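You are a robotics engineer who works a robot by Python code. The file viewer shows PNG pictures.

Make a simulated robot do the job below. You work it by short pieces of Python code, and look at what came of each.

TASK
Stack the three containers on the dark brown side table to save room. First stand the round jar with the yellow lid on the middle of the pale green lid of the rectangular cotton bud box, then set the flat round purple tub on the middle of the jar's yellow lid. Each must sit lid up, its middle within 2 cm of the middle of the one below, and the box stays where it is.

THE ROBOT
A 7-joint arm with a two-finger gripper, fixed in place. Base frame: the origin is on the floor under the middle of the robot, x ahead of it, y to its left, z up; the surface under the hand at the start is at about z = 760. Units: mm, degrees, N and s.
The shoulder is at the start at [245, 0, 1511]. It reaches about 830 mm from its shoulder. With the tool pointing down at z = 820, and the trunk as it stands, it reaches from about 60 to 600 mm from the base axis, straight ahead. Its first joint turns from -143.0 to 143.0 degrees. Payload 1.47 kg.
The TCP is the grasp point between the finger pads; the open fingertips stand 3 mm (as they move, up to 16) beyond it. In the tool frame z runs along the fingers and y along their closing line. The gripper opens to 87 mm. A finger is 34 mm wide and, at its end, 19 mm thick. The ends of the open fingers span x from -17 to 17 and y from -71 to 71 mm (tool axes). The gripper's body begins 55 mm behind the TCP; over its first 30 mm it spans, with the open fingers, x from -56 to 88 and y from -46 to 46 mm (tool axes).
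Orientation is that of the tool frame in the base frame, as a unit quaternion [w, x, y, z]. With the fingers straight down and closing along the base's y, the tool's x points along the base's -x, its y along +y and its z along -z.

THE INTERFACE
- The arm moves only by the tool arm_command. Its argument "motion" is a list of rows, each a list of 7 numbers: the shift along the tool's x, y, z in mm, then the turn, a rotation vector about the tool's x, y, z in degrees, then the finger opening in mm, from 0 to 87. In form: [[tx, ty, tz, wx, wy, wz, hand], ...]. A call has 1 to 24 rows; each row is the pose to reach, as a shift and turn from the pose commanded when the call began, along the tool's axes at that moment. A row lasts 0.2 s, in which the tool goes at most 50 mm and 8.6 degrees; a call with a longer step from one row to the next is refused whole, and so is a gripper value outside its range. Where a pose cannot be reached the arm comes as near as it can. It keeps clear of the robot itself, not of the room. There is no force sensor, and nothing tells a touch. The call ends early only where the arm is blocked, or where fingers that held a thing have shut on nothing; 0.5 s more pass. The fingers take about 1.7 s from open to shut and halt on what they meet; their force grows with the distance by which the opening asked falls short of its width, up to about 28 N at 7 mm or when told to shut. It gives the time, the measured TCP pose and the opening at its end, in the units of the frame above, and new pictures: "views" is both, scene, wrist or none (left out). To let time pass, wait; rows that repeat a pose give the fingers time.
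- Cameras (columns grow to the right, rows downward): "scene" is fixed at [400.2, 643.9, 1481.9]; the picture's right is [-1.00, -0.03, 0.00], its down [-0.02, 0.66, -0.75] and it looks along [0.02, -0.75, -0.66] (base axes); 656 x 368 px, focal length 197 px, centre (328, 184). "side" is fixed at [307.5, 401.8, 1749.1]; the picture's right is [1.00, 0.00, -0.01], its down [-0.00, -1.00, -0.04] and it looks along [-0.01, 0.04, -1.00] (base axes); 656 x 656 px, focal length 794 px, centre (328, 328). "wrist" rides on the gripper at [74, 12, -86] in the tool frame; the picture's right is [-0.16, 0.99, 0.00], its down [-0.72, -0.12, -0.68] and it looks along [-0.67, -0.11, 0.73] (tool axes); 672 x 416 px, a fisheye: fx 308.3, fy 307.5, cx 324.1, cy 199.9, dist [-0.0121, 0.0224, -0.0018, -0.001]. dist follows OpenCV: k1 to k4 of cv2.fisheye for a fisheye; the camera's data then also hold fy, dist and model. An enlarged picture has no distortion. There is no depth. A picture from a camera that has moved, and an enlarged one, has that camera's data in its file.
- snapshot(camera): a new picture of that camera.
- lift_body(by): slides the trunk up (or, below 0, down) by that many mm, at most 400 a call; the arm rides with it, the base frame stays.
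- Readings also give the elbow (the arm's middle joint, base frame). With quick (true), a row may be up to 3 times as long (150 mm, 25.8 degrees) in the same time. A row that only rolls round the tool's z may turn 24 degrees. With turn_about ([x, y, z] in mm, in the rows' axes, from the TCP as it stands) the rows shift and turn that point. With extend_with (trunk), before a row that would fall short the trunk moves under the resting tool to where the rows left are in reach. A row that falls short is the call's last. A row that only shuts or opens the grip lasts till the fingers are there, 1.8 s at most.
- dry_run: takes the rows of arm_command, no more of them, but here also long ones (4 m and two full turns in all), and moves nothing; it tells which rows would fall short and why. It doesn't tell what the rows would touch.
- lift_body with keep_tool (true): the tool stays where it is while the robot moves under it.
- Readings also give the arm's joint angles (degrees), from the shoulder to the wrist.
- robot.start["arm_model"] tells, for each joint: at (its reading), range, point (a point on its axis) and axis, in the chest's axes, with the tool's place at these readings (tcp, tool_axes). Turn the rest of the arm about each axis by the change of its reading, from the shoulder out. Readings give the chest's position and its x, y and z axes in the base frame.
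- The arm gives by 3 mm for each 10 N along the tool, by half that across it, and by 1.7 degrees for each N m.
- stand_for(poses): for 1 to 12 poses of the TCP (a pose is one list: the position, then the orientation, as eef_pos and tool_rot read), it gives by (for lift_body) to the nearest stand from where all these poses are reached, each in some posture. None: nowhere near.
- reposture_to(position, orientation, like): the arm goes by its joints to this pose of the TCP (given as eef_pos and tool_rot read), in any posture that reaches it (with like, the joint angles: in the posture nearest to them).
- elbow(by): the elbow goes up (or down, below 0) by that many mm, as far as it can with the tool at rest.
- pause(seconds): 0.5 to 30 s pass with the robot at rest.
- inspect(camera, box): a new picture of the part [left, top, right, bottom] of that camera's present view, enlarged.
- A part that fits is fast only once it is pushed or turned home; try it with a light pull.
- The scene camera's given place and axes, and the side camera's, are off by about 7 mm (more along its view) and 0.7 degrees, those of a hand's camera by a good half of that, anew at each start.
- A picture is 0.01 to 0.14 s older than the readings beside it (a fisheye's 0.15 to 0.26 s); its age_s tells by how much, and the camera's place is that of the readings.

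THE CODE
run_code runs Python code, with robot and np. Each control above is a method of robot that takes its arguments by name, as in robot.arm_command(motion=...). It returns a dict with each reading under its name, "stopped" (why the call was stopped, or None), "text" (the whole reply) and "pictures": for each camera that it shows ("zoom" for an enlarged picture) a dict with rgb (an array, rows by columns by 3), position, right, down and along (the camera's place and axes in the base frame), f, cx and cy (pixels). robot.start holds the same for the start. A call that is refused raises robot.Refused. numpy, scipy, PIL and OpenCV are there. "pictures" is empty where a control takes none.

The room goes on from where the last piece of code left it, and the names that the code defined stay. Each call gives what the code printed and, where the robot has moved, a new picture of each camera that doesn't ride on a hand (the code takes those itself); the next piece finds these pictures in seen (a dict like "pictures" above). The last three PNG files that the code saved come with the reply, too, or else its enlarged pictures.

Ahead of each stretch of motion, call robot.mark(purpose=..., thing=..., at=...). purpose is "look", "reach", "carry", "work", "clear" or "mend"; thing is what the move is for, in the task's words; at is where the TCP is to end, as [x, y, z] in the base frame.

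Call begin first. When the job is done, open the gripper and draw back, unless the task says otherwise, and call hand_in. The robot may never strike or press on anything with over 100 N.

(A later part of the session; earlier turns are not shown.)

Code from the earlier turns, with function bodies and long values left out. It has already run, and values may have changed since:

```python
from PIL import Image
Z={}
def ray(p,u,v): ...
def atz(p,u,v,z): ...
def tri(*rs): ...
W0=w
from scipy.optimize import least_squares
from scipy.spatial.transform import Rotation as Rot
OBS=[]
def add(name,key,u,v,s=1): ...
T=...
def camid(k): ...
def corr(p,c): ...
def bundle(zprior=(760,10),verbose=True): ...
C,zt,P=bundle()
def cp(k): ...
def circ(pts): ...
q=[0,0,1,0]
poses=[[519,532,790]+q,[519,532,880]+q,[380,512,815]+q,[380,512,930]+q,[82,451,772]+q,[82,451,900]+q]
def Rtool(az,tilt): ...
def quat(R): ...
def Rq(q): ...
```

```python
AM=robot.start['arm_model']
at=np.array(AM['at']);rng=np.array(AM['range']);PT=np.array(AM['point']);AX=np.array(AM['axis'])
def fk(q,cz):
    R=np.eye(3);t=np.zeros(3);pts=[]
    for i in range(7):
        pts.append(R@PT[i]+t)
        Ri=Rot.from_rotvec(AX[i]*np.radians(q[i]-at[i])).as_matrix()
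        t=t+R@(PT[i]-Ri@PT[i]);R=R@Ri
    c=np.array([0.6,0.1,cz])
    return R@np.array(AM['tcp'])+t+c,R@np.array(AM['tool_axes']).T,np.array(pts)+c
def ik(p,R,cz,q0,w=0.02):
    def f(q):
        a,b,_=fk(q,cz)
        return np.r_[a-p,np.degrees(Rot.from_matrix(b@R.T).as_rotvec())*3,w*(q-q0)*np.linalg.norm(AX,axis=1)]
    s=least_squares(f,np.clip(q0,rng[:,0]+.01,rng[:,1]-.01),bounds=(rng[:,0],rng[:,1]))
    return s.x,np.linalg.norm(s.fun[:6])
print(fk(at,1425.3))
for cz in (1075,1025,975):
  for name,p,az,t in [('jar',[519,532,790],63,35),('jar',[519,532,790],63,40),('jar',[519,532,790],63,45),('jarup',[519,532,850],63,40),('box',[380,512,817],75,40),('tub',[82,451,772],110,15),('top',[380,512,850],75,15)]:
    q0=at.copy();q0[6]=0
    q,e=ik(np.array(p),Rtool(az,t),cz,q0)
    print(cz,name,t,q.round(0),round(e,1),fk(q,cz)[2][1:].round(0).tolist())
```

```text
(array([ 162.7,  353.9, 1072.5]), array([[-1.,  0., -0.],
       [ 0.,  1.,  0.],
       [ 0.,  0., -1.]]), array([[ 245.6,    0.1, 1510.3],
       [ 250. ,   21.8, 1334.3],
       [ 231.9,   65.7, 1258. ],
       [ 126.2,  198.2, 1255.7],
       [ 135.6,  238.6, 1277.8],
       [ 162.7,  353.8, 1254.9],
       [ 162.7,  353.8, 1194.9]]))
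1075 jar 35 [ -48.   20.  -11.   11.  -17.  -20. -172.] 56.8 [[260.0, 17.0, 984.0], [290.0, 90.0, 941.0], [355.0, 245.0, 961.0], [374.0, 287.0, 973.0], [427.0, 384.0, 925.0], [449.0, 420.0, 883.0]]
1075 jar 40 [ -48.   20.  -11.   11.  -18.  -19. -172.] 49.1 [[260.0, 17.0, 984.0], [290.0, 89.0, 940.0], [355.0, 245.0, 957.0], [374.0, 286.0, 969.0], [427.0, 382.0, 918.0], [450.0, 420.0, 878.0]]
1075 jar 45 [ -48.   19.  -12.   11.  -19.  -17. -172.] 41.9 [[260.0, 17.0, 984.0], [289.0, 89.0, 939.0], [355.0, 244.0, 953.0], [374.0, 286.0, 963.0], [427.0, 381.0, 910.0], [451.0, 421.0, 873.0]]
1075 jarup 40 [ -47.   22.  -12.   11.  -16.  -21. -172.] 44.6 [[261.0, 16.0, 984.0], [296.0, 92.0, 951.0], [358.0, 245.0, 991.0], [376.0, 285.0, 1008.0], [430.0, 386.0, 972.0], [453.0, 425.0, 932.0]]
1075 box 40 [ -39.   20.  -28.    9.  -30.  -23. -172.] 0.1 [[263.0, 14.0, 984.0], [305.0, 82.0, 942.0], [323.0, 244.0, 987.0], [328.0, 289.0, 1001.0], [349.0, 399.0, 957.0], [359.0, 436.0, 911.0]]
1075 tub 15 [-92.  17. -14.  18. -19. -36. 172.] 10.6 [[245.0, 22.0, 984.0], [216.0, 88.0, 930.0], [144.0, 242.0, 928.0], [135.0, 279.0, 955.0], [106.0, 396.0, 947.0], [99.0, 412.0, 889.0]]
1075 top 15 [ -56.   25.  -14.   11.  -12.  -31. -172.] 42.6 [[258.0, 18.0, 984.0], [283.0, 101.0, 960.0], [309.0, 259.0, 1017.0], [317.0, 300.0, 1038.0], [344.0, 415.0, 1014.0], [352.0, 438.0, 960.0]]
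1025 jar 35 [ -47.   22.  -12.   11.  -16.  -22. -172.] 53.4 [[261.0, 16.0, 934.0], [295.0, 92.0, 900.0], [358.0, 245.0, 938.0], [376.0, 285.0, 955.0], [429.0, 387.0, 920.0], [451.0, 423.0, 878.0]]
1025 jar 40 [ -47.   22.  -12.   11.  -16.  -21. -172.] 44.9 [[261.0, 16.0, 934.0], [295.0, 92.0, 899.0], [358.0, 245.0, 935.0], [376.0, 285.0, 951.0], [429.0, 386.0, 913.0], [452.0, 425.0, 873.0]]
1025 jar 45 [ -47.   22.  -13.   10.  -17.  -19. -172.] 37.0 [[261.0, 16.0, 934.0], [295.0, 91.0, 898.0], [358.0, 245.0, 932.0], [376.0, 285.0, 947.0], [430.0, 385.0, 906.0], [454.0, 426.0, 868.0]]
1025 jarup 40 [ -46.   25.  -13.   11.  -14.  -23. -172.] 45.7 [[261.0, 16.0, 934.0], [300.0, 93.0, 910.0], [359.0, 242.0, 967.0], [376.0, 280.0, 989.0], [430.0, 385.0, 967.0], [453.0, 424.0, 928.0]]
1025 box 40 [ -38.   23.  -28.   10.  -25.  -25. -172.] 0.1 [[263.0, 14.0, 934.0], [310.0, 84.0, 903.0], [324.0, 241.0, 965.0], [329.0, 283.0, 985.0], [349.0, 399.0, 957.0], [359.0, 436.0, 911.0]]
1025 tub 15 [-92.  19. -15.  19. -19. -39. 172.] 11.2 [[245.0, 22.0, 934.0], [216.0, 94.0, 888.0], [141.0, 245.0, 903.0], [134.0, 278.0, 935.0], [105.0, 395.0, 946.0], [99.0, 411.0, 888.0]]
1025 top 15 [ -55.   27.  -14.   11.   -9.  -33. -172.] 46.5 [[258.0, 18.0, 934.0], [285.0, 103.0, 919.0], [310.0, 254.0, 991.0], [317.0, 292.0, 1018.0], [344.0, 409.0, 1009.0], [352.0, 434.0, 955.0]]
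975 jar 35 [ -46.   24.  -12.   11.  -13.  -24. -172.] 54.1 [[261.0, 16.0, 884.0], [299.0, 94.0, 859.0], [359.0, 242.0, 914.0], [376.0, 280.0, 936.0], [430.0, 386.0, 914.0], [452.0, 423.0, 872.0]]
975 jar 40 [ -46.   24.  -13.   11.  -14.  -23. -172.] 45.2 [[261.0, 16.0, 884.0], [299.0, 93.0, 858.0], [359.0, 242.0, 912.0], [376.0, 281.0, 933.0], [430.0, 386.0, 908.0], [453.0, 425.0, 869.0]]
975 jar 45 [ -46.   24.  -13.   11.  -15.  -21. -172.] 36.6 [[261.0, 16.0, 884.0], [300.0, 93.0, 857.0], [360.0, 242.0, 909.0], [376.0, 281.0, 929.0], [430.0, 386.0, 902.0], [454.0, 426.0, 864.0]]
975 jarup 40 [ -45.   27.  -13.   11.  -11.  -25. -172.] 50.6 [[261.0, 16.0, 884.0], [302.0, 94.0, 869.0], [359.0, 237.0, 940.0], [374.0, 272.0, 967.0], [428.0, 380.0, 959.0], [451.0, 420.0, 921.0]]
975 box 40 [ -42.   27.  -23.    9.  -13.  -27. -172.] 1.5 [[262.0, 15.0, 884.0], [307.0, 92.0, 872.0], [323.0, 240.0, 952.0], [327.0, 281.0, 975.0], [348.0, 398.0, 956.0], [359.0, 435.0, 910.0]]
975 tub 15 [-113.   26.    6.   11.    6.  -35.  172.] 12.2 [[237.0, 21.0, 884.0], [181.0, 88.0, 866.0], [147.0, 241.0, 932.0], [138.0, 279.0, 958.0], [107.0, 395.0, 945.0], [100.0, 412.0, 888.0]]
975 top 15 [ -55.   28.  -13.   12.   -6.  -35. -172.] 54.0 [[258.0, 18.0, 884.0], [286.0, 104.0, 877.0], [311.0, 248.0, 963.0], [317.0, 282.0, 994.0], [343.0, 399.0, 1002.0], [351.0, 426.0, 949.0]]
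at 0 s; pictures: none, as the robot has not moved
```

```python
def RT(az,tilt): return Rtool(az,tilt)@np.diag([-1,-1,1.])
for cz in (1175,1125,1075,1025,975):
  for name,p,az,t in [('jar',[519,532,793],63,32),('jar',[519,532,793],63,36),('jarup',[505,505,860],63,36),('box',[380,512,820],75,36),('tub',[82,451,777],110,14),('tubup',[82,451,880],110,14),('top',[380,512,855],75,14),('topup',[375,495,930],75,14)]:
    q0=at.copy();q0[6]=0;q0[4]=-30
    q,e=ik(np.array(p),RT(az,t),cz,q0)
    print(cz,name,t,q.round(0),round(e,1),fk(q,cz)[2][2:,2].round(0).tolist())
Z['s_bowl']=robot.inspect(camera='side',box=[447,315,567,435])['pictures']['zoom']
Z['c_bowl']=robot.inspect(camera='scene',box=[266,262,326,322])['pictures']['zoom']
Z['w_bowl']=robot.inspect(camera='wrist',box=[325,175,435,285])['pictures']['zoom']
```

```text
1175 jar 32 [-50.  16.  -7.  13.  -6. -18.  -5.] 77.7 [1025.0, 1003.0, 1010.0, 949.0, 905.0]
1175 jar 36 [-50.  15.  -7.  13.  -6. -17.  -5.] 72.7 [1024.0, 999.0, 1006.0, 943.0, 902.0]
1175 jarup 36 [-50.  18.  -7.  13.  -6. -22.  -3.] 30.5 [1034.0, 1035.0, 1048.0, 1002.0, 957.0]
1175 box 36 [-63.  17.  -7.  13.  -8. -21.  -3.] 7.3 [1028.0, 1013.0, 1023.0, 967.0, 919.0]
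1175 tub 14 [-98.  16.  -7.  13.  -9. -27.  -3.] 19.2 [1026.0, 1007.0, 1014.0, 955.0, 898.0]
1175 tubup 14 [-97.  21.  -8.  13.  -7. -33.  -2.] 4.5 [1044.0, 1068.0, 1087.0, 1056.0, 998.0]
1175 top 14 [-63.  19.  -7.  13.  -7. -29.  -2.] 42.0 [1039.0, 1050.0, 1066.0, 1027.0, 972.0]
1175 topup 14 [-63.  23.  -7.  13.  -5. -33.  -1.] 26.4 [1053.0, 1094.0, 1118.0, 1100.0, 1044.0]
1125 jar 32 [-50.  18.  -7.  13.  -6. -21.  -4.] 65.2 [982.0, 977.0, 989.0, 939.0, 896.0]
1125 jar 36 [-50.  17.  -7.  13.  -6. -20.  -4.] 59.3 [981.0, 974.0, 985.0, 934.0, 892.0]
1125 jarup 36 [-50.  21.  -7.  13.  -5. -24.  -3.] 24.5 [993.0, 1014.0, 1032.0, 1000.0, 954.0]
1125 box 36 [-58.  17. -13.  15. -15. -26.  -3.] 0.1 [981.0, 978.0, 998.0, 968.0, 919.0]
1125 tub 14 [-98.  18.  -7.  13.  -8. -30.  -3.] 9.6 [985.0, 986.0, 999.0, 954.0, 896.0]
1125 tubup 14 [-97.  23.  -8.  13.  -6. -35.  -1.] 4.2 [1004.0, 1047.0, 1072.0, 1056.0, 998.0]
1125 top 14 [-63.  22.  -7.  13.  -6. -31.  -2.] 38.9 [998.0, 1028.0, 1049.0, 1024.0, 968.0]
1125 topup 14 [-63.  25.  -7.  13.  -4. -35.  -1.] 29.8 [1013.0, 1073.0, 1101.0, 1097.0, 1041.0]
1075 jar 32 [-50.  20.  -7.  13.  -5. -23.  -3.] 57.6 [940.0, 953.0, 970.0, 933.0, 889.0]
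1075 jar 36 [-50.  20.  -7.  13.  -5. -22.  -3.] 51.0 [939.0, 950.0, 966.0, 928.0, 885.0]
1075 jarup 36 [-50.  23.  -7.  13.  -5. -26.  -2.] 23.5 [953.0, 992.0, 1016.0, 997.0, 952.0]
1075 box 36 [-55.  18. -17.  17. -20. -30.  -4.] 0.1 [935.0, 947.0, 974.0, 968.0, 919.0]
1075 tub 14 [-97.  21.  -8.  13.  -7. -33.  -2.] 4.6 [944.0, 966.0, 985.0, 953.0, 895.0]
1075 tubup 14 [-97.  26.  -7.  13.  -4. -37.  -1.] 8.1 [964.0, 1027.0, 1056.0, 1054.0, 997.0]
1075 top 14 [-63.  24.  -7.  13.  -5. -33.  -1.] 40.0 [957.0, 1006.0, 1032.0, 1020.0, 965.0]
1075 topup 14 [-62.  27.  -7.  13.  -2. -37.  -0.] 37.0 [972.0, 1049.0, 1082.0, 1091.0, 1036.0]
1025 jar 32 [-50.  22.  -7.  13.  -5. -25.  -2.] 54.7 [899.0, 930.0, 952.0, 927.0, 883.0]
1025 jar 36 [-50.  22.  -7.  13.  -5. -24.  -2.] 47.5 [898.0, 927.0, 948.0, 922.0, 880.0]
1025 jarup 36 [-50.  25.  -7.  13.  -3. -28.  -1.] 26.8 [912.0, 970.0, 998.0, 993.0, 948.0]
1025 box 36 [-55.  21. -16.  17. -17. -32.  -3.] 0.1 [895.0, 928.0, 960.0, 968.0, 919.0]
1025 tub 14 [-97.  23.  -8.  13.  -6. -35.  -1.] 4.1 [904.0, 946.0, 970.0, 953.0, 895.0]
1025 tubup 14 [-97.  28.  -7.  13.  -2. -39.  -1.] 16.0 [925.0, 1005.0, 1038.0, 1050.0, 993.0]
1025 top 14 [-62.  26.  -7.  13.  -3. -35.  -1.] 45.0 [917.0, 983.0, 1013.0, 1014.0, 960.0]
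1025 topup 14 [-62.  30.  -7.  13.  -1. -38.   0.] 47.8 [932.0, 1024.0, 1060.0, 1083.0, 1028.0]
975 jar 32 [-50.  24.  -7.  13.  -4. -26.  -2.] 56.1 [857.0, 906.0, 932.0, 921.0, 877.0]
975 jar 36 [-50.  24.  -7.  13.  -4. -26.  -2.] 48.5 [857.0, 904.0, 929.0, 917.0, 875.0]
975 jarup 36 [-50.  27.  -7.  13.  -2. -30.  -1.] 34.1 [871.0, 946.0, 978.0, 986.0, 942.0]
975 box 36 [-61.  26.  -9.  13.  -5. -32.  -0.] 0.5 [865.0, 930.0, 961.0, 967.0, 919.0]
975 tub 14 [-97.  25.  -7.  13.  -4. -37.  -1.] 7.8 [864.0, 925.0, 954.0, 952.0, 894.0]
975 tubup 14 [-96.  31.  -7.  11.   1. -39.   0.] 27.9 [887.0, 989.0, 1024.0, 1042.0, 986.0]
975 top 14 [-62.  28.  -7.  13.  -2. -36.  -0.] 53.6 [876.0, 958.0, 992.0, 1007.0, 953.0]
975 topup 14 [-61.  32.  -7.  13.   1. -39.   1.] 62.0 [891.0, 997.0, 1036.0, 1070.0, 1018.0]
at 0 s; pictures: 083_zoom.png, 084_zoom.png, 085_zoom.png
```

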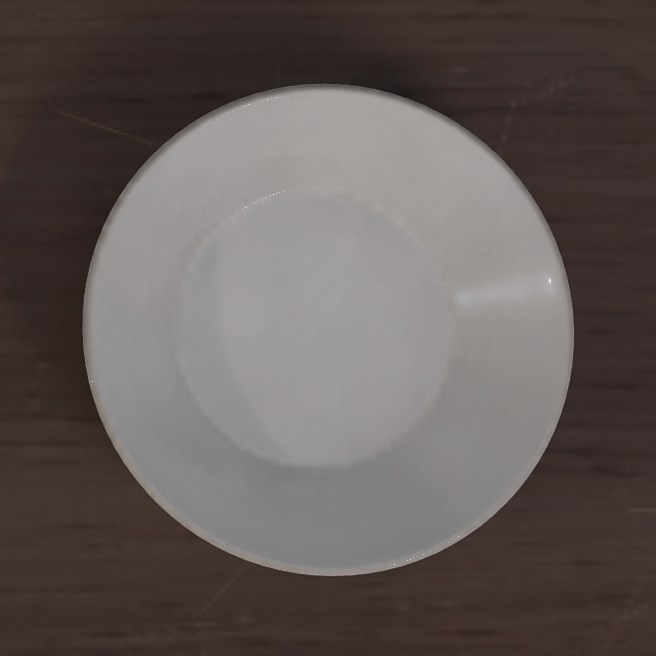

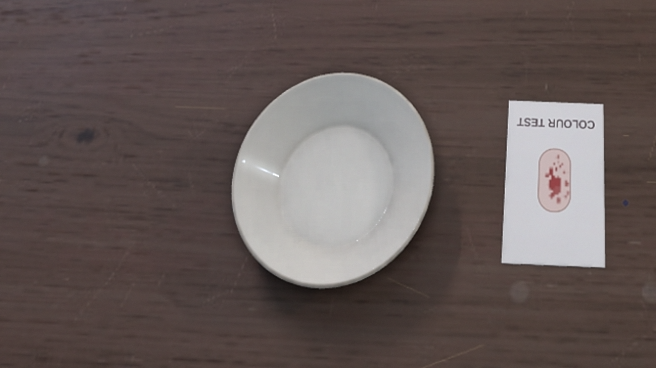

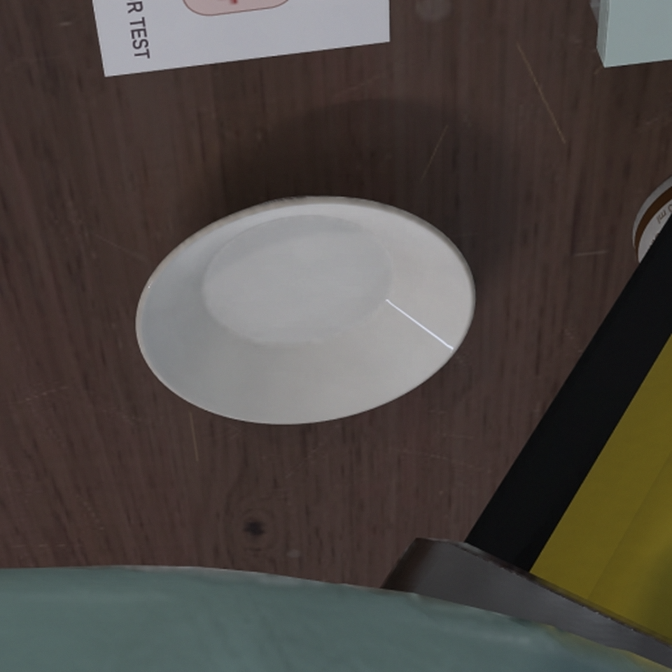

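```python
for z in (775,780,785,790):
    print(z,circ([atz(cp('s_bowl'),u,v,z) for u,v in [(326,84),(83,330),(574,335),(330,576)]]),circ([atz(cp('w_bowl'),u,v,z) for u,v in [(322,196),(136,322),(475,297),(285,424)]]))
STATE={'p':np.array(robot.start['eef_pos']),'R':Rq(robot.start['tool_rot'])}
def rows_for(wps,p0=None,R0=None):
    p0=STATE['p'] if p0 is None else p0;R0=STATE['R'] if R0 is None else R0
    return [[*map(float,R0.T@(np.array(p,float)-p0)),*map(float,np.degrees(Rot.from_matrix(R0.T@R).as_rotvec())),float(g)] for p,R,g in wps]
for dz in (350,400,450):
    for t in (33,38):
        up=np.array([0,0,dz])
        wps=[(np.array([490,475,870])+up,RT(63,t),87),(np.array([519,532,793])+up,RT(63,t),87),(np.array([505,525,840])+up,RT(63,t),87),(np.array([380,512,820])+up,RT(75,t),87)]
        r=robot.dry_run(motion=rows_for(wps));print(dz,t,r['text'])
print(r.keys())
```

```text
775 (array([521.82, 392.99]), np.float64(109.46738009534866)) (array([530.29, 394.12]), np.float64(111.45590492872213))
780 (array([520.72, 393.06]), np.float64(108.9037262361269)) (array([524.54, 393.73]), np.float64(110.0121603849623))
785 (array([519.62, 393.12]), np.float64(108.34007237692319)) (array([518.8 , 393.34]), np.float64(108.5684158412156))
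790 (array([518.52, 393.18]), np.float64(107.77641851771297)) (array([513.05, 392.95]), np.float64(107.12467129745046))
350 33 every row is in reach
350 38 every row is in reach
400 33 every row is in reach
400 38 every row is in reach
450 33 would fall short: row 1 (row 1: joint 3, 6 at its end (1 is at the shoulder); short by 347.0 mm and 57.0 degrees; another posture of the arm reaches the last pose; with extend_with the robot looks for a place from which the rows are in reach)
450 38 every row is in reach
dict_keys(['stopped', 'text', 'every row is in reach', 'pictures'])
at 0 s; pictures: scene, side
```

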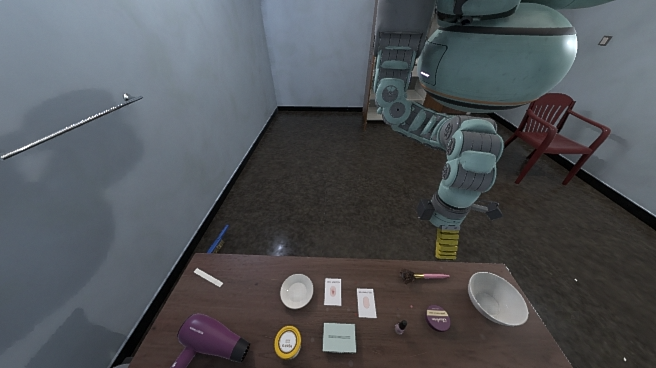

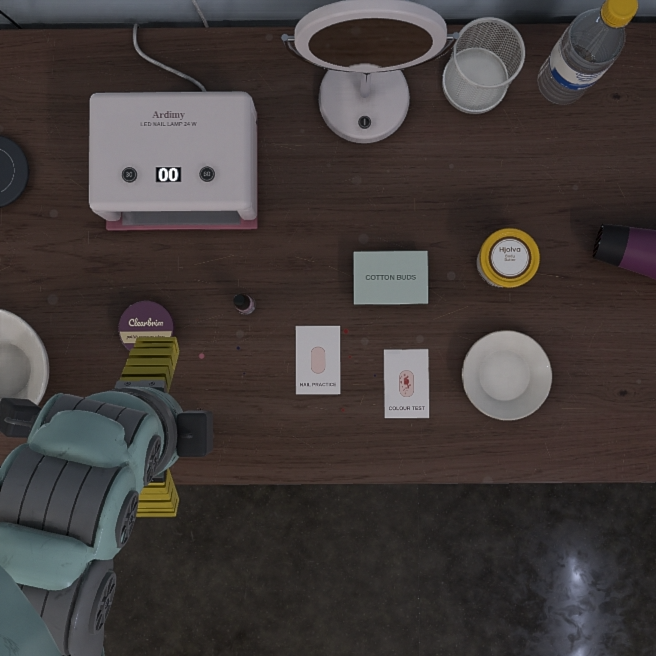

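```python
from scipy.spatial.transform import Slerp
from scipy.interpolate import PchipInterpolator
def path(wps,n,g0=None,ease=(True,True),slow_end=1.0):
    """smooth path from the present pose through wps [(p,R,g)], n rows"""
    ps=np.array([STATE['p']]+[w[0] for w in wps],float);Rs=Rot.from_matrix([STATE['R']]+[w[1] for w in wps])
    gs=[wps[0][2] if g0 is None else g0]+[w[2] for w in wps]
    s=np.r_[0,np.cumsum(np.linalg.norm(np.diff(ps,axis=0),axis=1))];s/=s[-1]
    u=np.arange(1,n+1)/n
    tt=np.linspace(0,1,401);v=np.minimum(1,np.minimum(tt/0.2+0.1 if ease[0] else 1,(1-tt)/(0.3*slow_end)+0.04 if ease[1] else 1))*np.ones_like(tt)
    c=np.cumsum(v);c=(c-c[0])/(c[-1]-c[0]);u=np.clip(np.interp(u,tt,c),0,1)
    P_=PchipInterpolator(s,ps)(u);R_=Slerp(s,Rs)(u).as_matrix();G=np.interp(u,s,gs)
    return list(zip(P_,R_,G))
def steps(pl):
    p=[STATE['p']]+[a[0] for a in pl];R=[STATE['R']]+[a[1] for a in pl]
    return np.linalg.norm(np.diff(p,axis=0),axis=1).round(0),np.array([np.degrees(Rot.from_matrix(a.T@b).magnitude()) for a,b in zip(R,R[1:])]).round(1)
def upd(r):
    STATE['p']=np.array(r['eef_pos'],float);STATE['R']=Rq(r['tool_rot']);print(r['text'])
for dz in (340,370,400):
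  for tt in (14,18):
    up=np.array([0,0,dz]);t=35
    L=[([463,428,915],63,t),([519,532,793],63,t),([505,525,845],63,t),([380,512,845],75,t),([380,512,820],75,t),([366,460,895],75,t),([95,430,880],110,tt),([82,451,777],110,tt),([90,450,900],110,tt),([380,512,890],75,tt),([380,512,855],75,tt),([372,480,940],75,tt)]
    r=robot.dry_run(motion=rows_for([(np.array(p)+up,RT(a,b),87) for p,a,b in L]));print(dz,tt,r['text'])
pl=path([([463,428,915],RT(63,35),87)],13);print(steps(pl))
print(robot.dry_run(motion=rows_for(pl+[(np.array([463,428,915+370]),RT(63,35),87),(np.array([522,538,793+370]),RT(63,35),87)]))['text'])
```

```text
340 14 would fall short: row 7, 8, 10 (row 7: joint 3, 6 at its end (1 is at the shoulder); short by 148.0 mm and 24.0 degrees; another posture of the arm reaches the last pose; with extend_with the robot looks for a place from which the rows are in reach)
340 18 would fall short: row 7, 9, 10 (row 7: joint 3, 6 at its end (1 is at the shoulder); short by 113.0 mm and 17.0 degrees; another posture of the arm reaches the last pose; with extend_with the robot looks for a place from which the rows are in reach)
370 14 would fall short: row 7, 8, 9, 10 (row 7: joint 3, 6 at its end (1 is at the shoulder); short by 204.0 mm and 33.0 degrees; another posture of the arm reaches the last pose; with extend_with the robot looks for a place from which the rows are in reach)
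370 18 would fall short: row 7, 8, 9, 10 (row 7: joint 3, 6 at its end (1 is at the shoulder); short by 193.0 mm and 29.0 degrees; another posture of the arm reaches the last pose; with extend_with the robot looks for a place from which the rows are in reach)
400 14 would fall short: row 1, 7, 8, 9, 10 (row 1: joint 3, 6 at its end (1 is at the shoulder); short by 68.0 mm and 12.0 degrees; another posture of the arm reaches the last pose; with extend_with the robot looks for a place from which the rows are in reach)
400 18 would fall short: row 1, 7, 8, 9, 10 (row 1: joint 3, 6 at its end (1 is at the shoulder); short by 68.0 mm and 12.0 degrees; another posture of the arm reaches the last pose; with extend_with the robot looks for a place from which the rows are in reach)
(array([10., 23., 34., 34., 34., 34., 34., 34., 34., 32., 23., 14.,  6.]), array([2.1, 4.8, 6.9, 7. , 7. , 7. , 7. , 7. , 7. , 6.5, 4.8, 3. , 1.2]))
every row is in reach
at 0 s; pictures: scene, side
```

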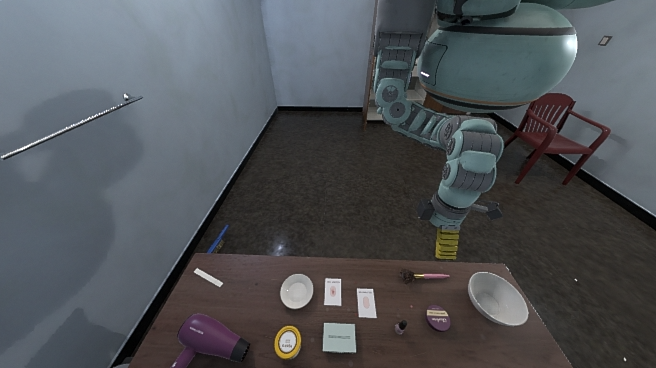

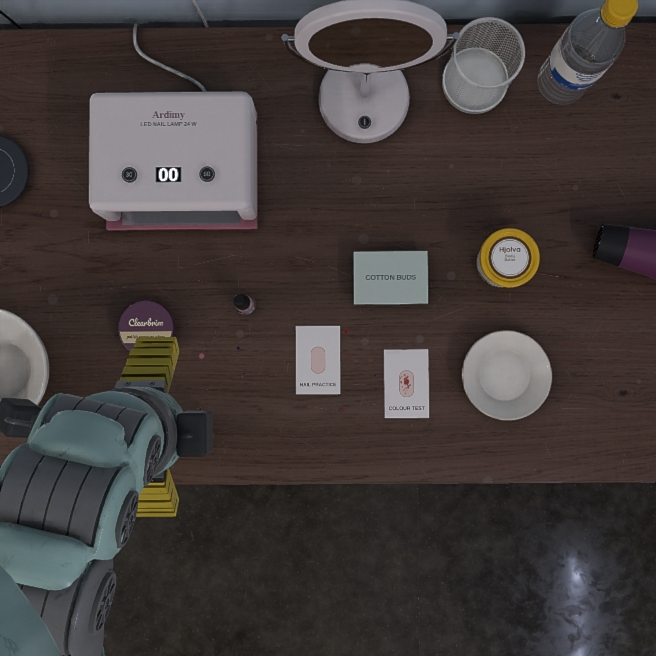

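```python
for dz in (260,290,320):
  for tt in (15,20,25):
    up=np.array([0,0,dz]);t=35
    L=[([463,428,915],63,t),([521,536,793],63,t),([505,525,845],63,t),([380,512,845],75,t),([380,512,820],75,t),([366,460,895],75,t),([90,440,850],110,tt),([82,451,777],110,tt),([90,455,860],110,tt),([230,500,900],92,tt),([380,512,885],75,tt),([380,512,855],75,tt),([372,485,930],75,tt)]
    r=robot.dry_run(motion=rows_for([pl[-1]]+[(np.array(p)+up,RT(a,b),87) for p,a,b in L]));print(dz,tt,r['text'])
```

```text
260 15 every row is in reach
260 20 every row is in reach
260 25 every row is in reach
290 15 every row is in reach
290 20 every row is in reach
290 25 every row is in reach
320 15 every row is in reach
320 20 every row is in reach
320 25 every row is in reach
at 0 s; pictures: scene, side
```

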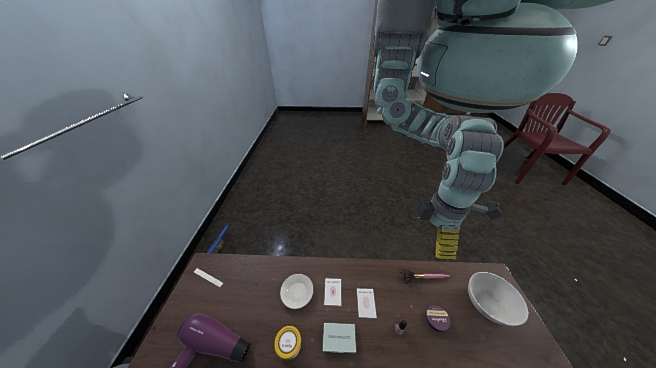

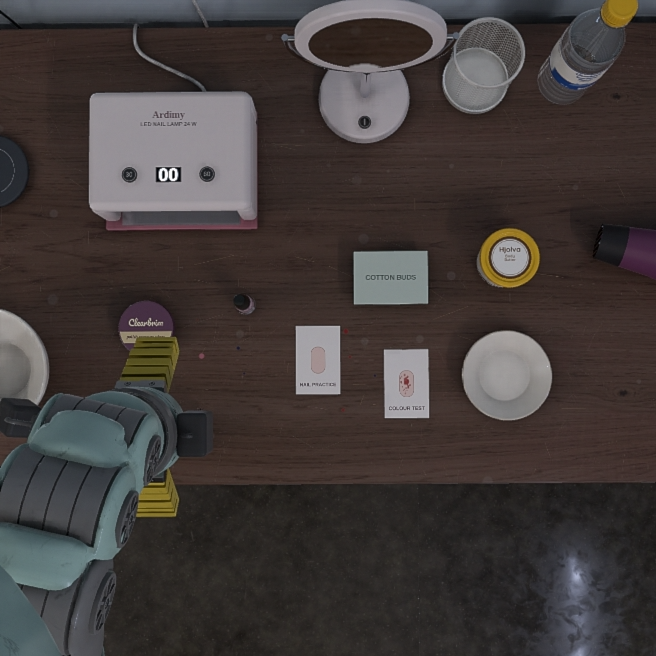

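```python
robot.mark(purpose='reach',thing='round jar with the yellow lid',at=[519,532,793])
r=robot.arm_command(motion=rows_for(pl));upd(r)
if r['stopped'] is None and np.linalg.norm(STATE['p']-[463,428,915])<10:
    r=robot.lift_body(by=float(1115-r['chest position'][2]),keep_tool=True);upd(r)
Z['W1']=robot.snapshot(camera='wrist')['pictures']['wrist']
def show(k,s=2):
    im=Image.fromarray(Z[k]['rgb']);im.resize((im.width*s,im.height*s),Image.LANCZOS).save(k+'.png')
show('W1')
```

```text
time_s: 3.0
eef_pos: [463.2, 430.2, 916.5]
tool_rot: [0.257, -0.499, 0.813, 0.156]
opening: 86.9
joint angles: [-36.6, 9.4, -15.1, 10.5, -23.9, -13.6, -5.6]
elbow: [333.3, 187.4, 1140.8]
joints allow a turn about the tool's z of: [170.0, -170.0]
trunk travel left (down, up): [-801.0, 439.0]
chest position: [0.6, 0.1, 1425.3]
chest axes: [[1.0, 0.0, 0.0001], [0.0, 1.0, 0.0], [-0.0001, 0.0, 1.0]]
time_s: 8.7
eef_pos: [463.3, 430.5, 915.8]
tool_rot: [0.257, -0.499, 0.813, 0.157]
opening: 86.9
joint angles: [-53.7, 15.3, -20.3, 27.8, -39.7, -39.4, -20.1]
elbow: [312.7, 250.2, 980.5]
trunk travel left (down, up): [-491.0, 749.0]
chest position: [-0.2, 0.0, 1115.6]
chest axes: [[1.0, 0.0, 0.0], [0.0, 1.0, 0.0], [0.0, 0.0, 1.0]]
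at 9 s; pictures: scene, side, W1.png
```

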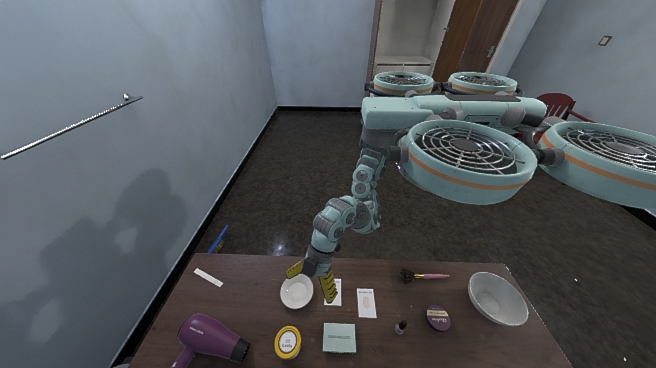

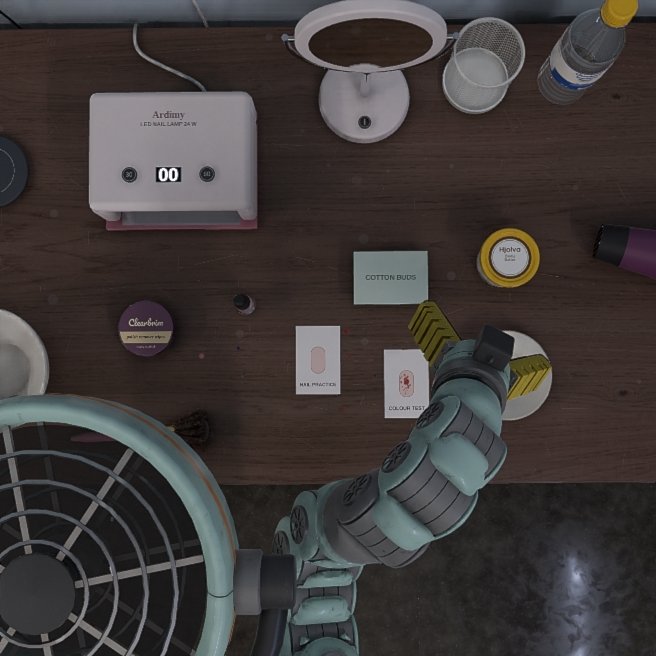

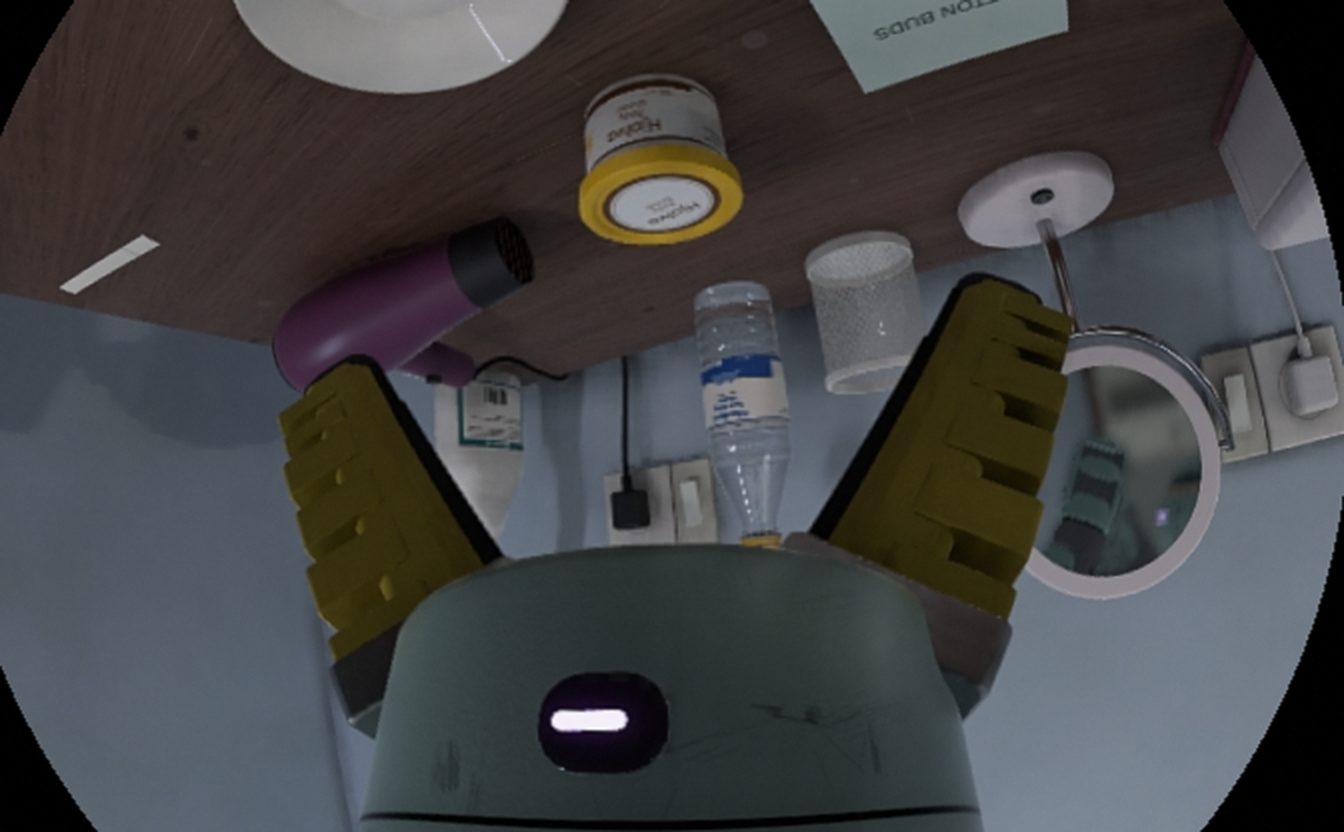

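```python
Z['w1_jar']=robot.inspect(camera='wrist',box=[270,20,390,140])['pictures']['zoom']
Z['w1_box']=robot.inspect(camera='wrist',box=[360,0,560,130])['pictures']['zoom']
Z['s_hand']=robot.inspect(camera='side',box=[395,270,565,440])['pictures']['zoom']
for k in ('w1_jar','w1_box','s_hand'):show(k)
def toolpt(k,u,v,x=17):
    o,d=ray(cp(k),u,v);o=STATE['R'].T@(o-STATE['p']);d=STATE['R'].T@d
    return o+d*(x-o[0])/d[0]
for uv in [(378,362),(440,455),(505,560),(958,283),(885,405),(810,532),(280,415),(1072,322)]:
    print(uv,toolpt('W1',uv[0]/2,uv[1]/2),toolpt('W1',uv[0]/2,uv[1]/2,12))
```

```text
(378, 362) [ 17.   -55.04  -4.25] [ 12.   -60.25   2.89]
(440, 455) [ 17.   -33.94 -30.98] [ 12.   -37.4  -26.06]
(505, 560) [ 17.   -20.11 -50.41] [ 12.   -22.43 -47.09]
(958, 283) [17.   54.07 -3.19] [12.   57.89  4.04]
(885, 405) [ 17.    31.24 -31.19] [ 12.    33.17 -26.28]
(810, 532) [ 17.    16.96 -50.37] [ 12.    17.71 -47.04]
(280, 415) [ 17.   -74.32 -15.99] [ 12.   -81.12  -9.82]
(1072, 322) [ 17.    70.85 -17.51] [ 12.    76.06 -11.47]
at 9 s; pictures: w1_jar.png, w1_box.png, s_hand.png
```

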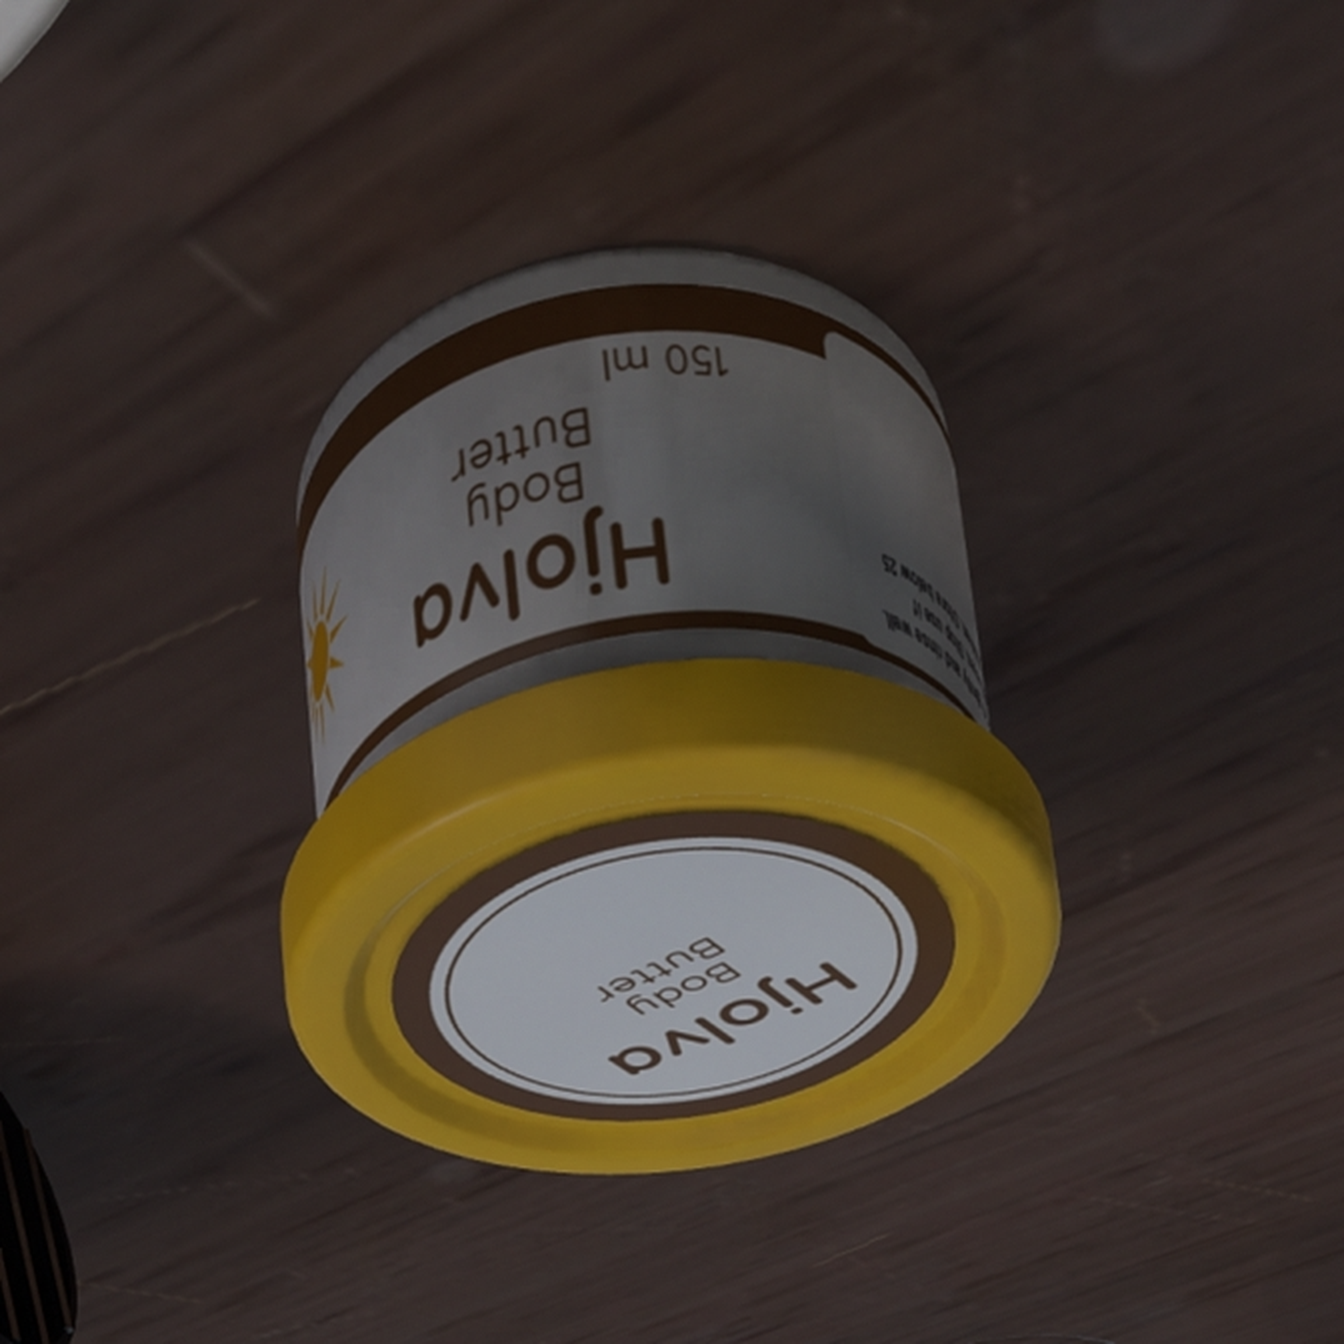

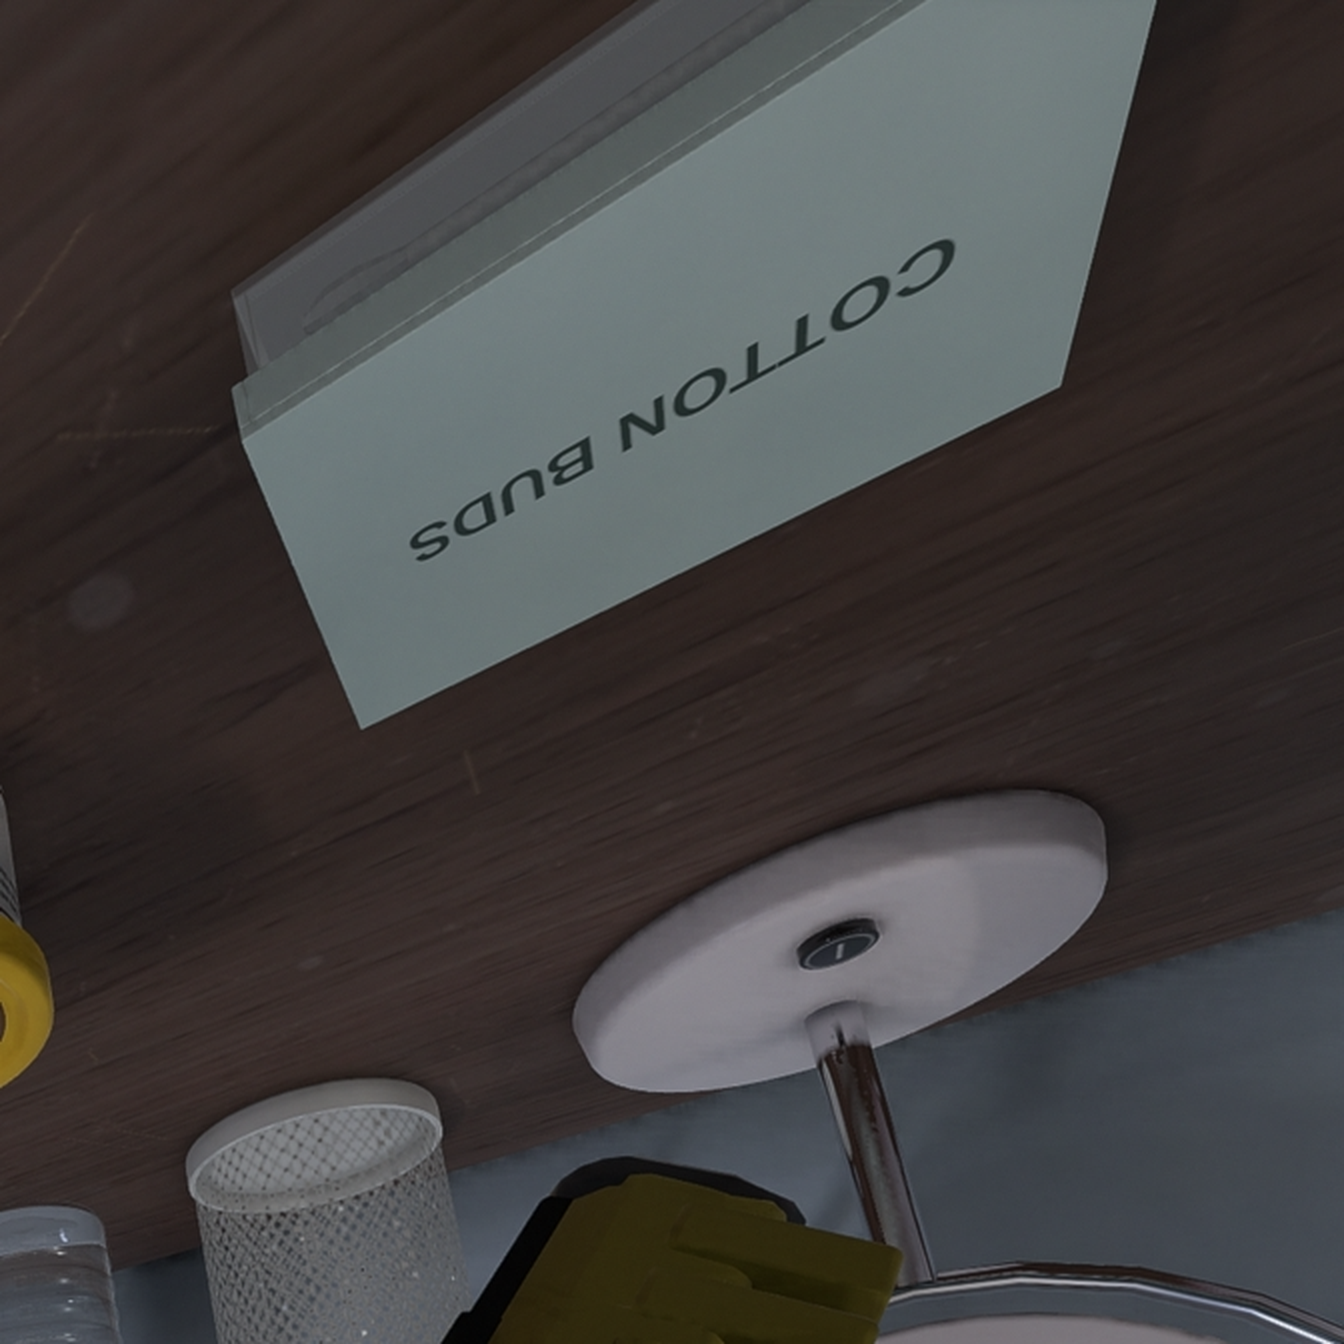

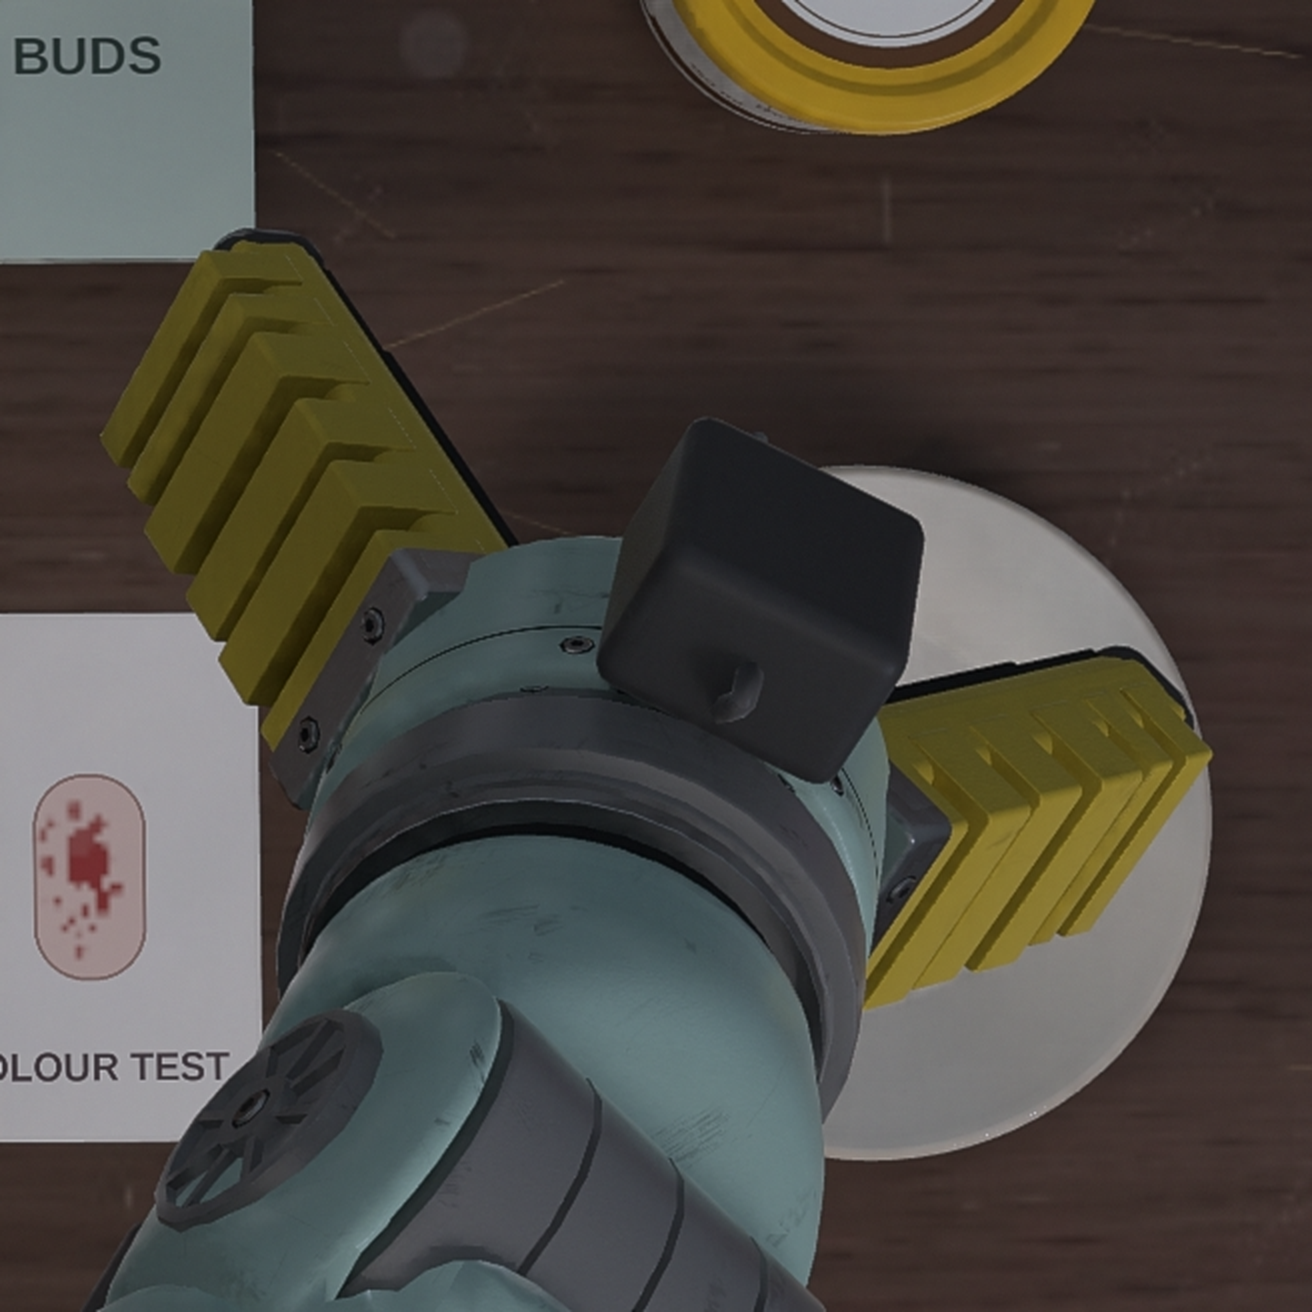

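```python
add('bx3','w1_box',244,441,2);add('bx2','w1_box',361,729,2);add('bx1','w1_box',1061,386,2)
add('Tsp2','w1_box',100,599,2);add('Tsp2','s_cards',1251,247,2);add('Tsp2','c_box',158,194)
add('Tsc2','w1_box',57,438,2);add('Tsc2','s_cards',1218,418,2)
add('Tsc3','w1_box',94,214,2);add('Tsc3','s_cards',1130,549,2);add('Tsc3','c_cards',283,632,2)
add('jdot','w1_jar',796,1008,2);add('jdot','s_jar',302,258)
add('jH','w1_jar',855,984,2);add('jH','s_jar',272,257)
C,zt,P=bundle((760,4))
def proj(p,X):
    X=np.atleast_2d(X);R=np.array([p['right'],p['down'],p['along']],float).T
    v=np.linalg.solve(R,(X-p['position']).T).T
    if p.get('model')=='fisheye':
        r=np.hypot(v[:,0],v[:,1]);th=np.arctan2(r,v[:,2]);k=p['dist']
        td=th*(1+k[0]*th**2+k[1]*th**4+k[2]*th**6+k[3]*th**8)
        return np.c_[p['cx']+p['f']*td*v[:,0]/r,p['cy']+p['fy']*td*v[:,1]/r]
    return np.c_[p['cx']+p['f']*v[:,0]/v[:,2],p['cy']+p['f']*v[:,1]/v[:,2]]
def fitcirc(obs,x0,fix=None):
    def f(x):
        r=[np.linalg.norm(atz(cp(k),u/s,v/s,x[2])[:2]-x[:2])-x[3]/2 for k,s,pts in obs for u,v in pts]
        if fix: r+=[(x[i]-v)*10 for i,v in fix.items()]
        return r
    s=least_squares(f,x0);return s.x,np.abs(s.fun).max()
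lab=fitcirc([('w1_jar',2,[(430,995),(918,945),(710,837),(635,1105)]),('s_jar',1,[(226,315),(430,315),(328,213),(328,416)])],[519,532,811,44]);print('label',lab)
cx,cy=lab[0][:2]
print('lid bottom edge',fitcirc([('w1_jar',2,[(740,658),(500,701),(900,685),(330,808),(990,733)])],[519,532,800,70],{0:cx,1:cy}))
print('body bottom',fitcirc([('w1_jar',2,[(660,247),(480,286),(820,291),(350,385),(910,368)])],[519,532,760,64],{0:cx,1:cy}))
print('box centre',np.mean([P['bx%d'%i] for i in (1,2,3,4)],0))
```

```text
cost 8.013859625829543 n 279
[[ 2.26 -2.36  4.21  0.67  0.08  0.2 ]
 [-4.33  2.94  3.51  0.03 -0.69 -0.26]
 [-1.86  0.17 -1.04  0.01 -0.24  0.11]]
table 759.7284965225293 2.5864607483889848
bx1 [336.64 542.55 785.86] [0.94 1.3  2.46]
bx2 [426.1  542.88 785.82] [1.06 1.49 2.46]
bx3 [426.41 479.55 785.59] [1.16 1.55 2.51]
bx4 [336.77 479.05 785.29] [1.06 1.39 2.66]
jH [508.9  543.83 810.32] [1.32 1.65 2.33]
jar [520.74 531.45 810.15] [1.5  1.7  3.35]
jdot [515.27 543.63 810.3 ] [1.35 1.67 2.33]
tubL [ 51.73 446.7  780.34] [2.1  1.49 3.53]
tubR [115.55 446.69 783.48] [1.74 1.42 3.37]
label (array([520.66, 531.24, 810.82,  44.09]), np.float64(0.13385184090174107))
lid bottom edge (array([520.66, 531.24, 803.28,  68.9 ]), np.float64(0.1581203929648467))
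body bottom (array([520.67, 531.23, 759.76,  57.71]), np.float64(0.49205588866782435))
box centre [381.48 511.01 785.64]
at 9 s; pictures: none, as the robot has not moved
```

```python
JAR=np.array([520.7,531.2]);BOX=np.array([381.5,511.0])
G1=np.array([517.1,524.2,808.5]);R1=RT(63,35)
pl=path([(G1,R1,87)],8);print(steps(pl))
d=robot.dry_run(motion=rows_for(pl));print(d['text'])
if 'every row is in reach' in d['text']:
    robot.mark(purpose='reach',thing='round jar with the yellow lid',at=G1.tolist())
    r=robot.arm_command(motion=rows_for(pl));upd(r)
    Z['W2']=robot.snapshot(camera='wrist')['pictures']['wrist'];show('W2')
    Z['s_g']=robot.inspect(camera='side',box=[420,180,600,360])['pictures']['zoom'];show('s_g',1)
```

```text
(array([10., 23., 24., 24., 24., 24., 16.,  6.]), array([0., 0., 0., 0., 0., 0., 0., 0.]))
every row is in reach
time_s: 10.8
eef_pos: [518.0, 522.1, 809.1]
tool_rot: [0.256, -0.498, 0.813, 0.157]
opening: 86.9
joint angles: [-33.9, 22.2, -19.8, 7.3, -18.2, -21.8, 5.7]
elbow: [402.8, 264.8, 976.8]
joints allow a turn about the tool's z of: [170.0, -190.0]
trunk travel left (down, up): [-491.0, 749.0]
chest position: [-0.5, 0.0, 1112.2]
chest axes: [[1.0, 0.0, -0.0001], [0.0, 1.0, 0.0], [0.0001, 0.0, 1.0]]
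at 11 s; pictures: scene, side, W2.png, s_g.png
```

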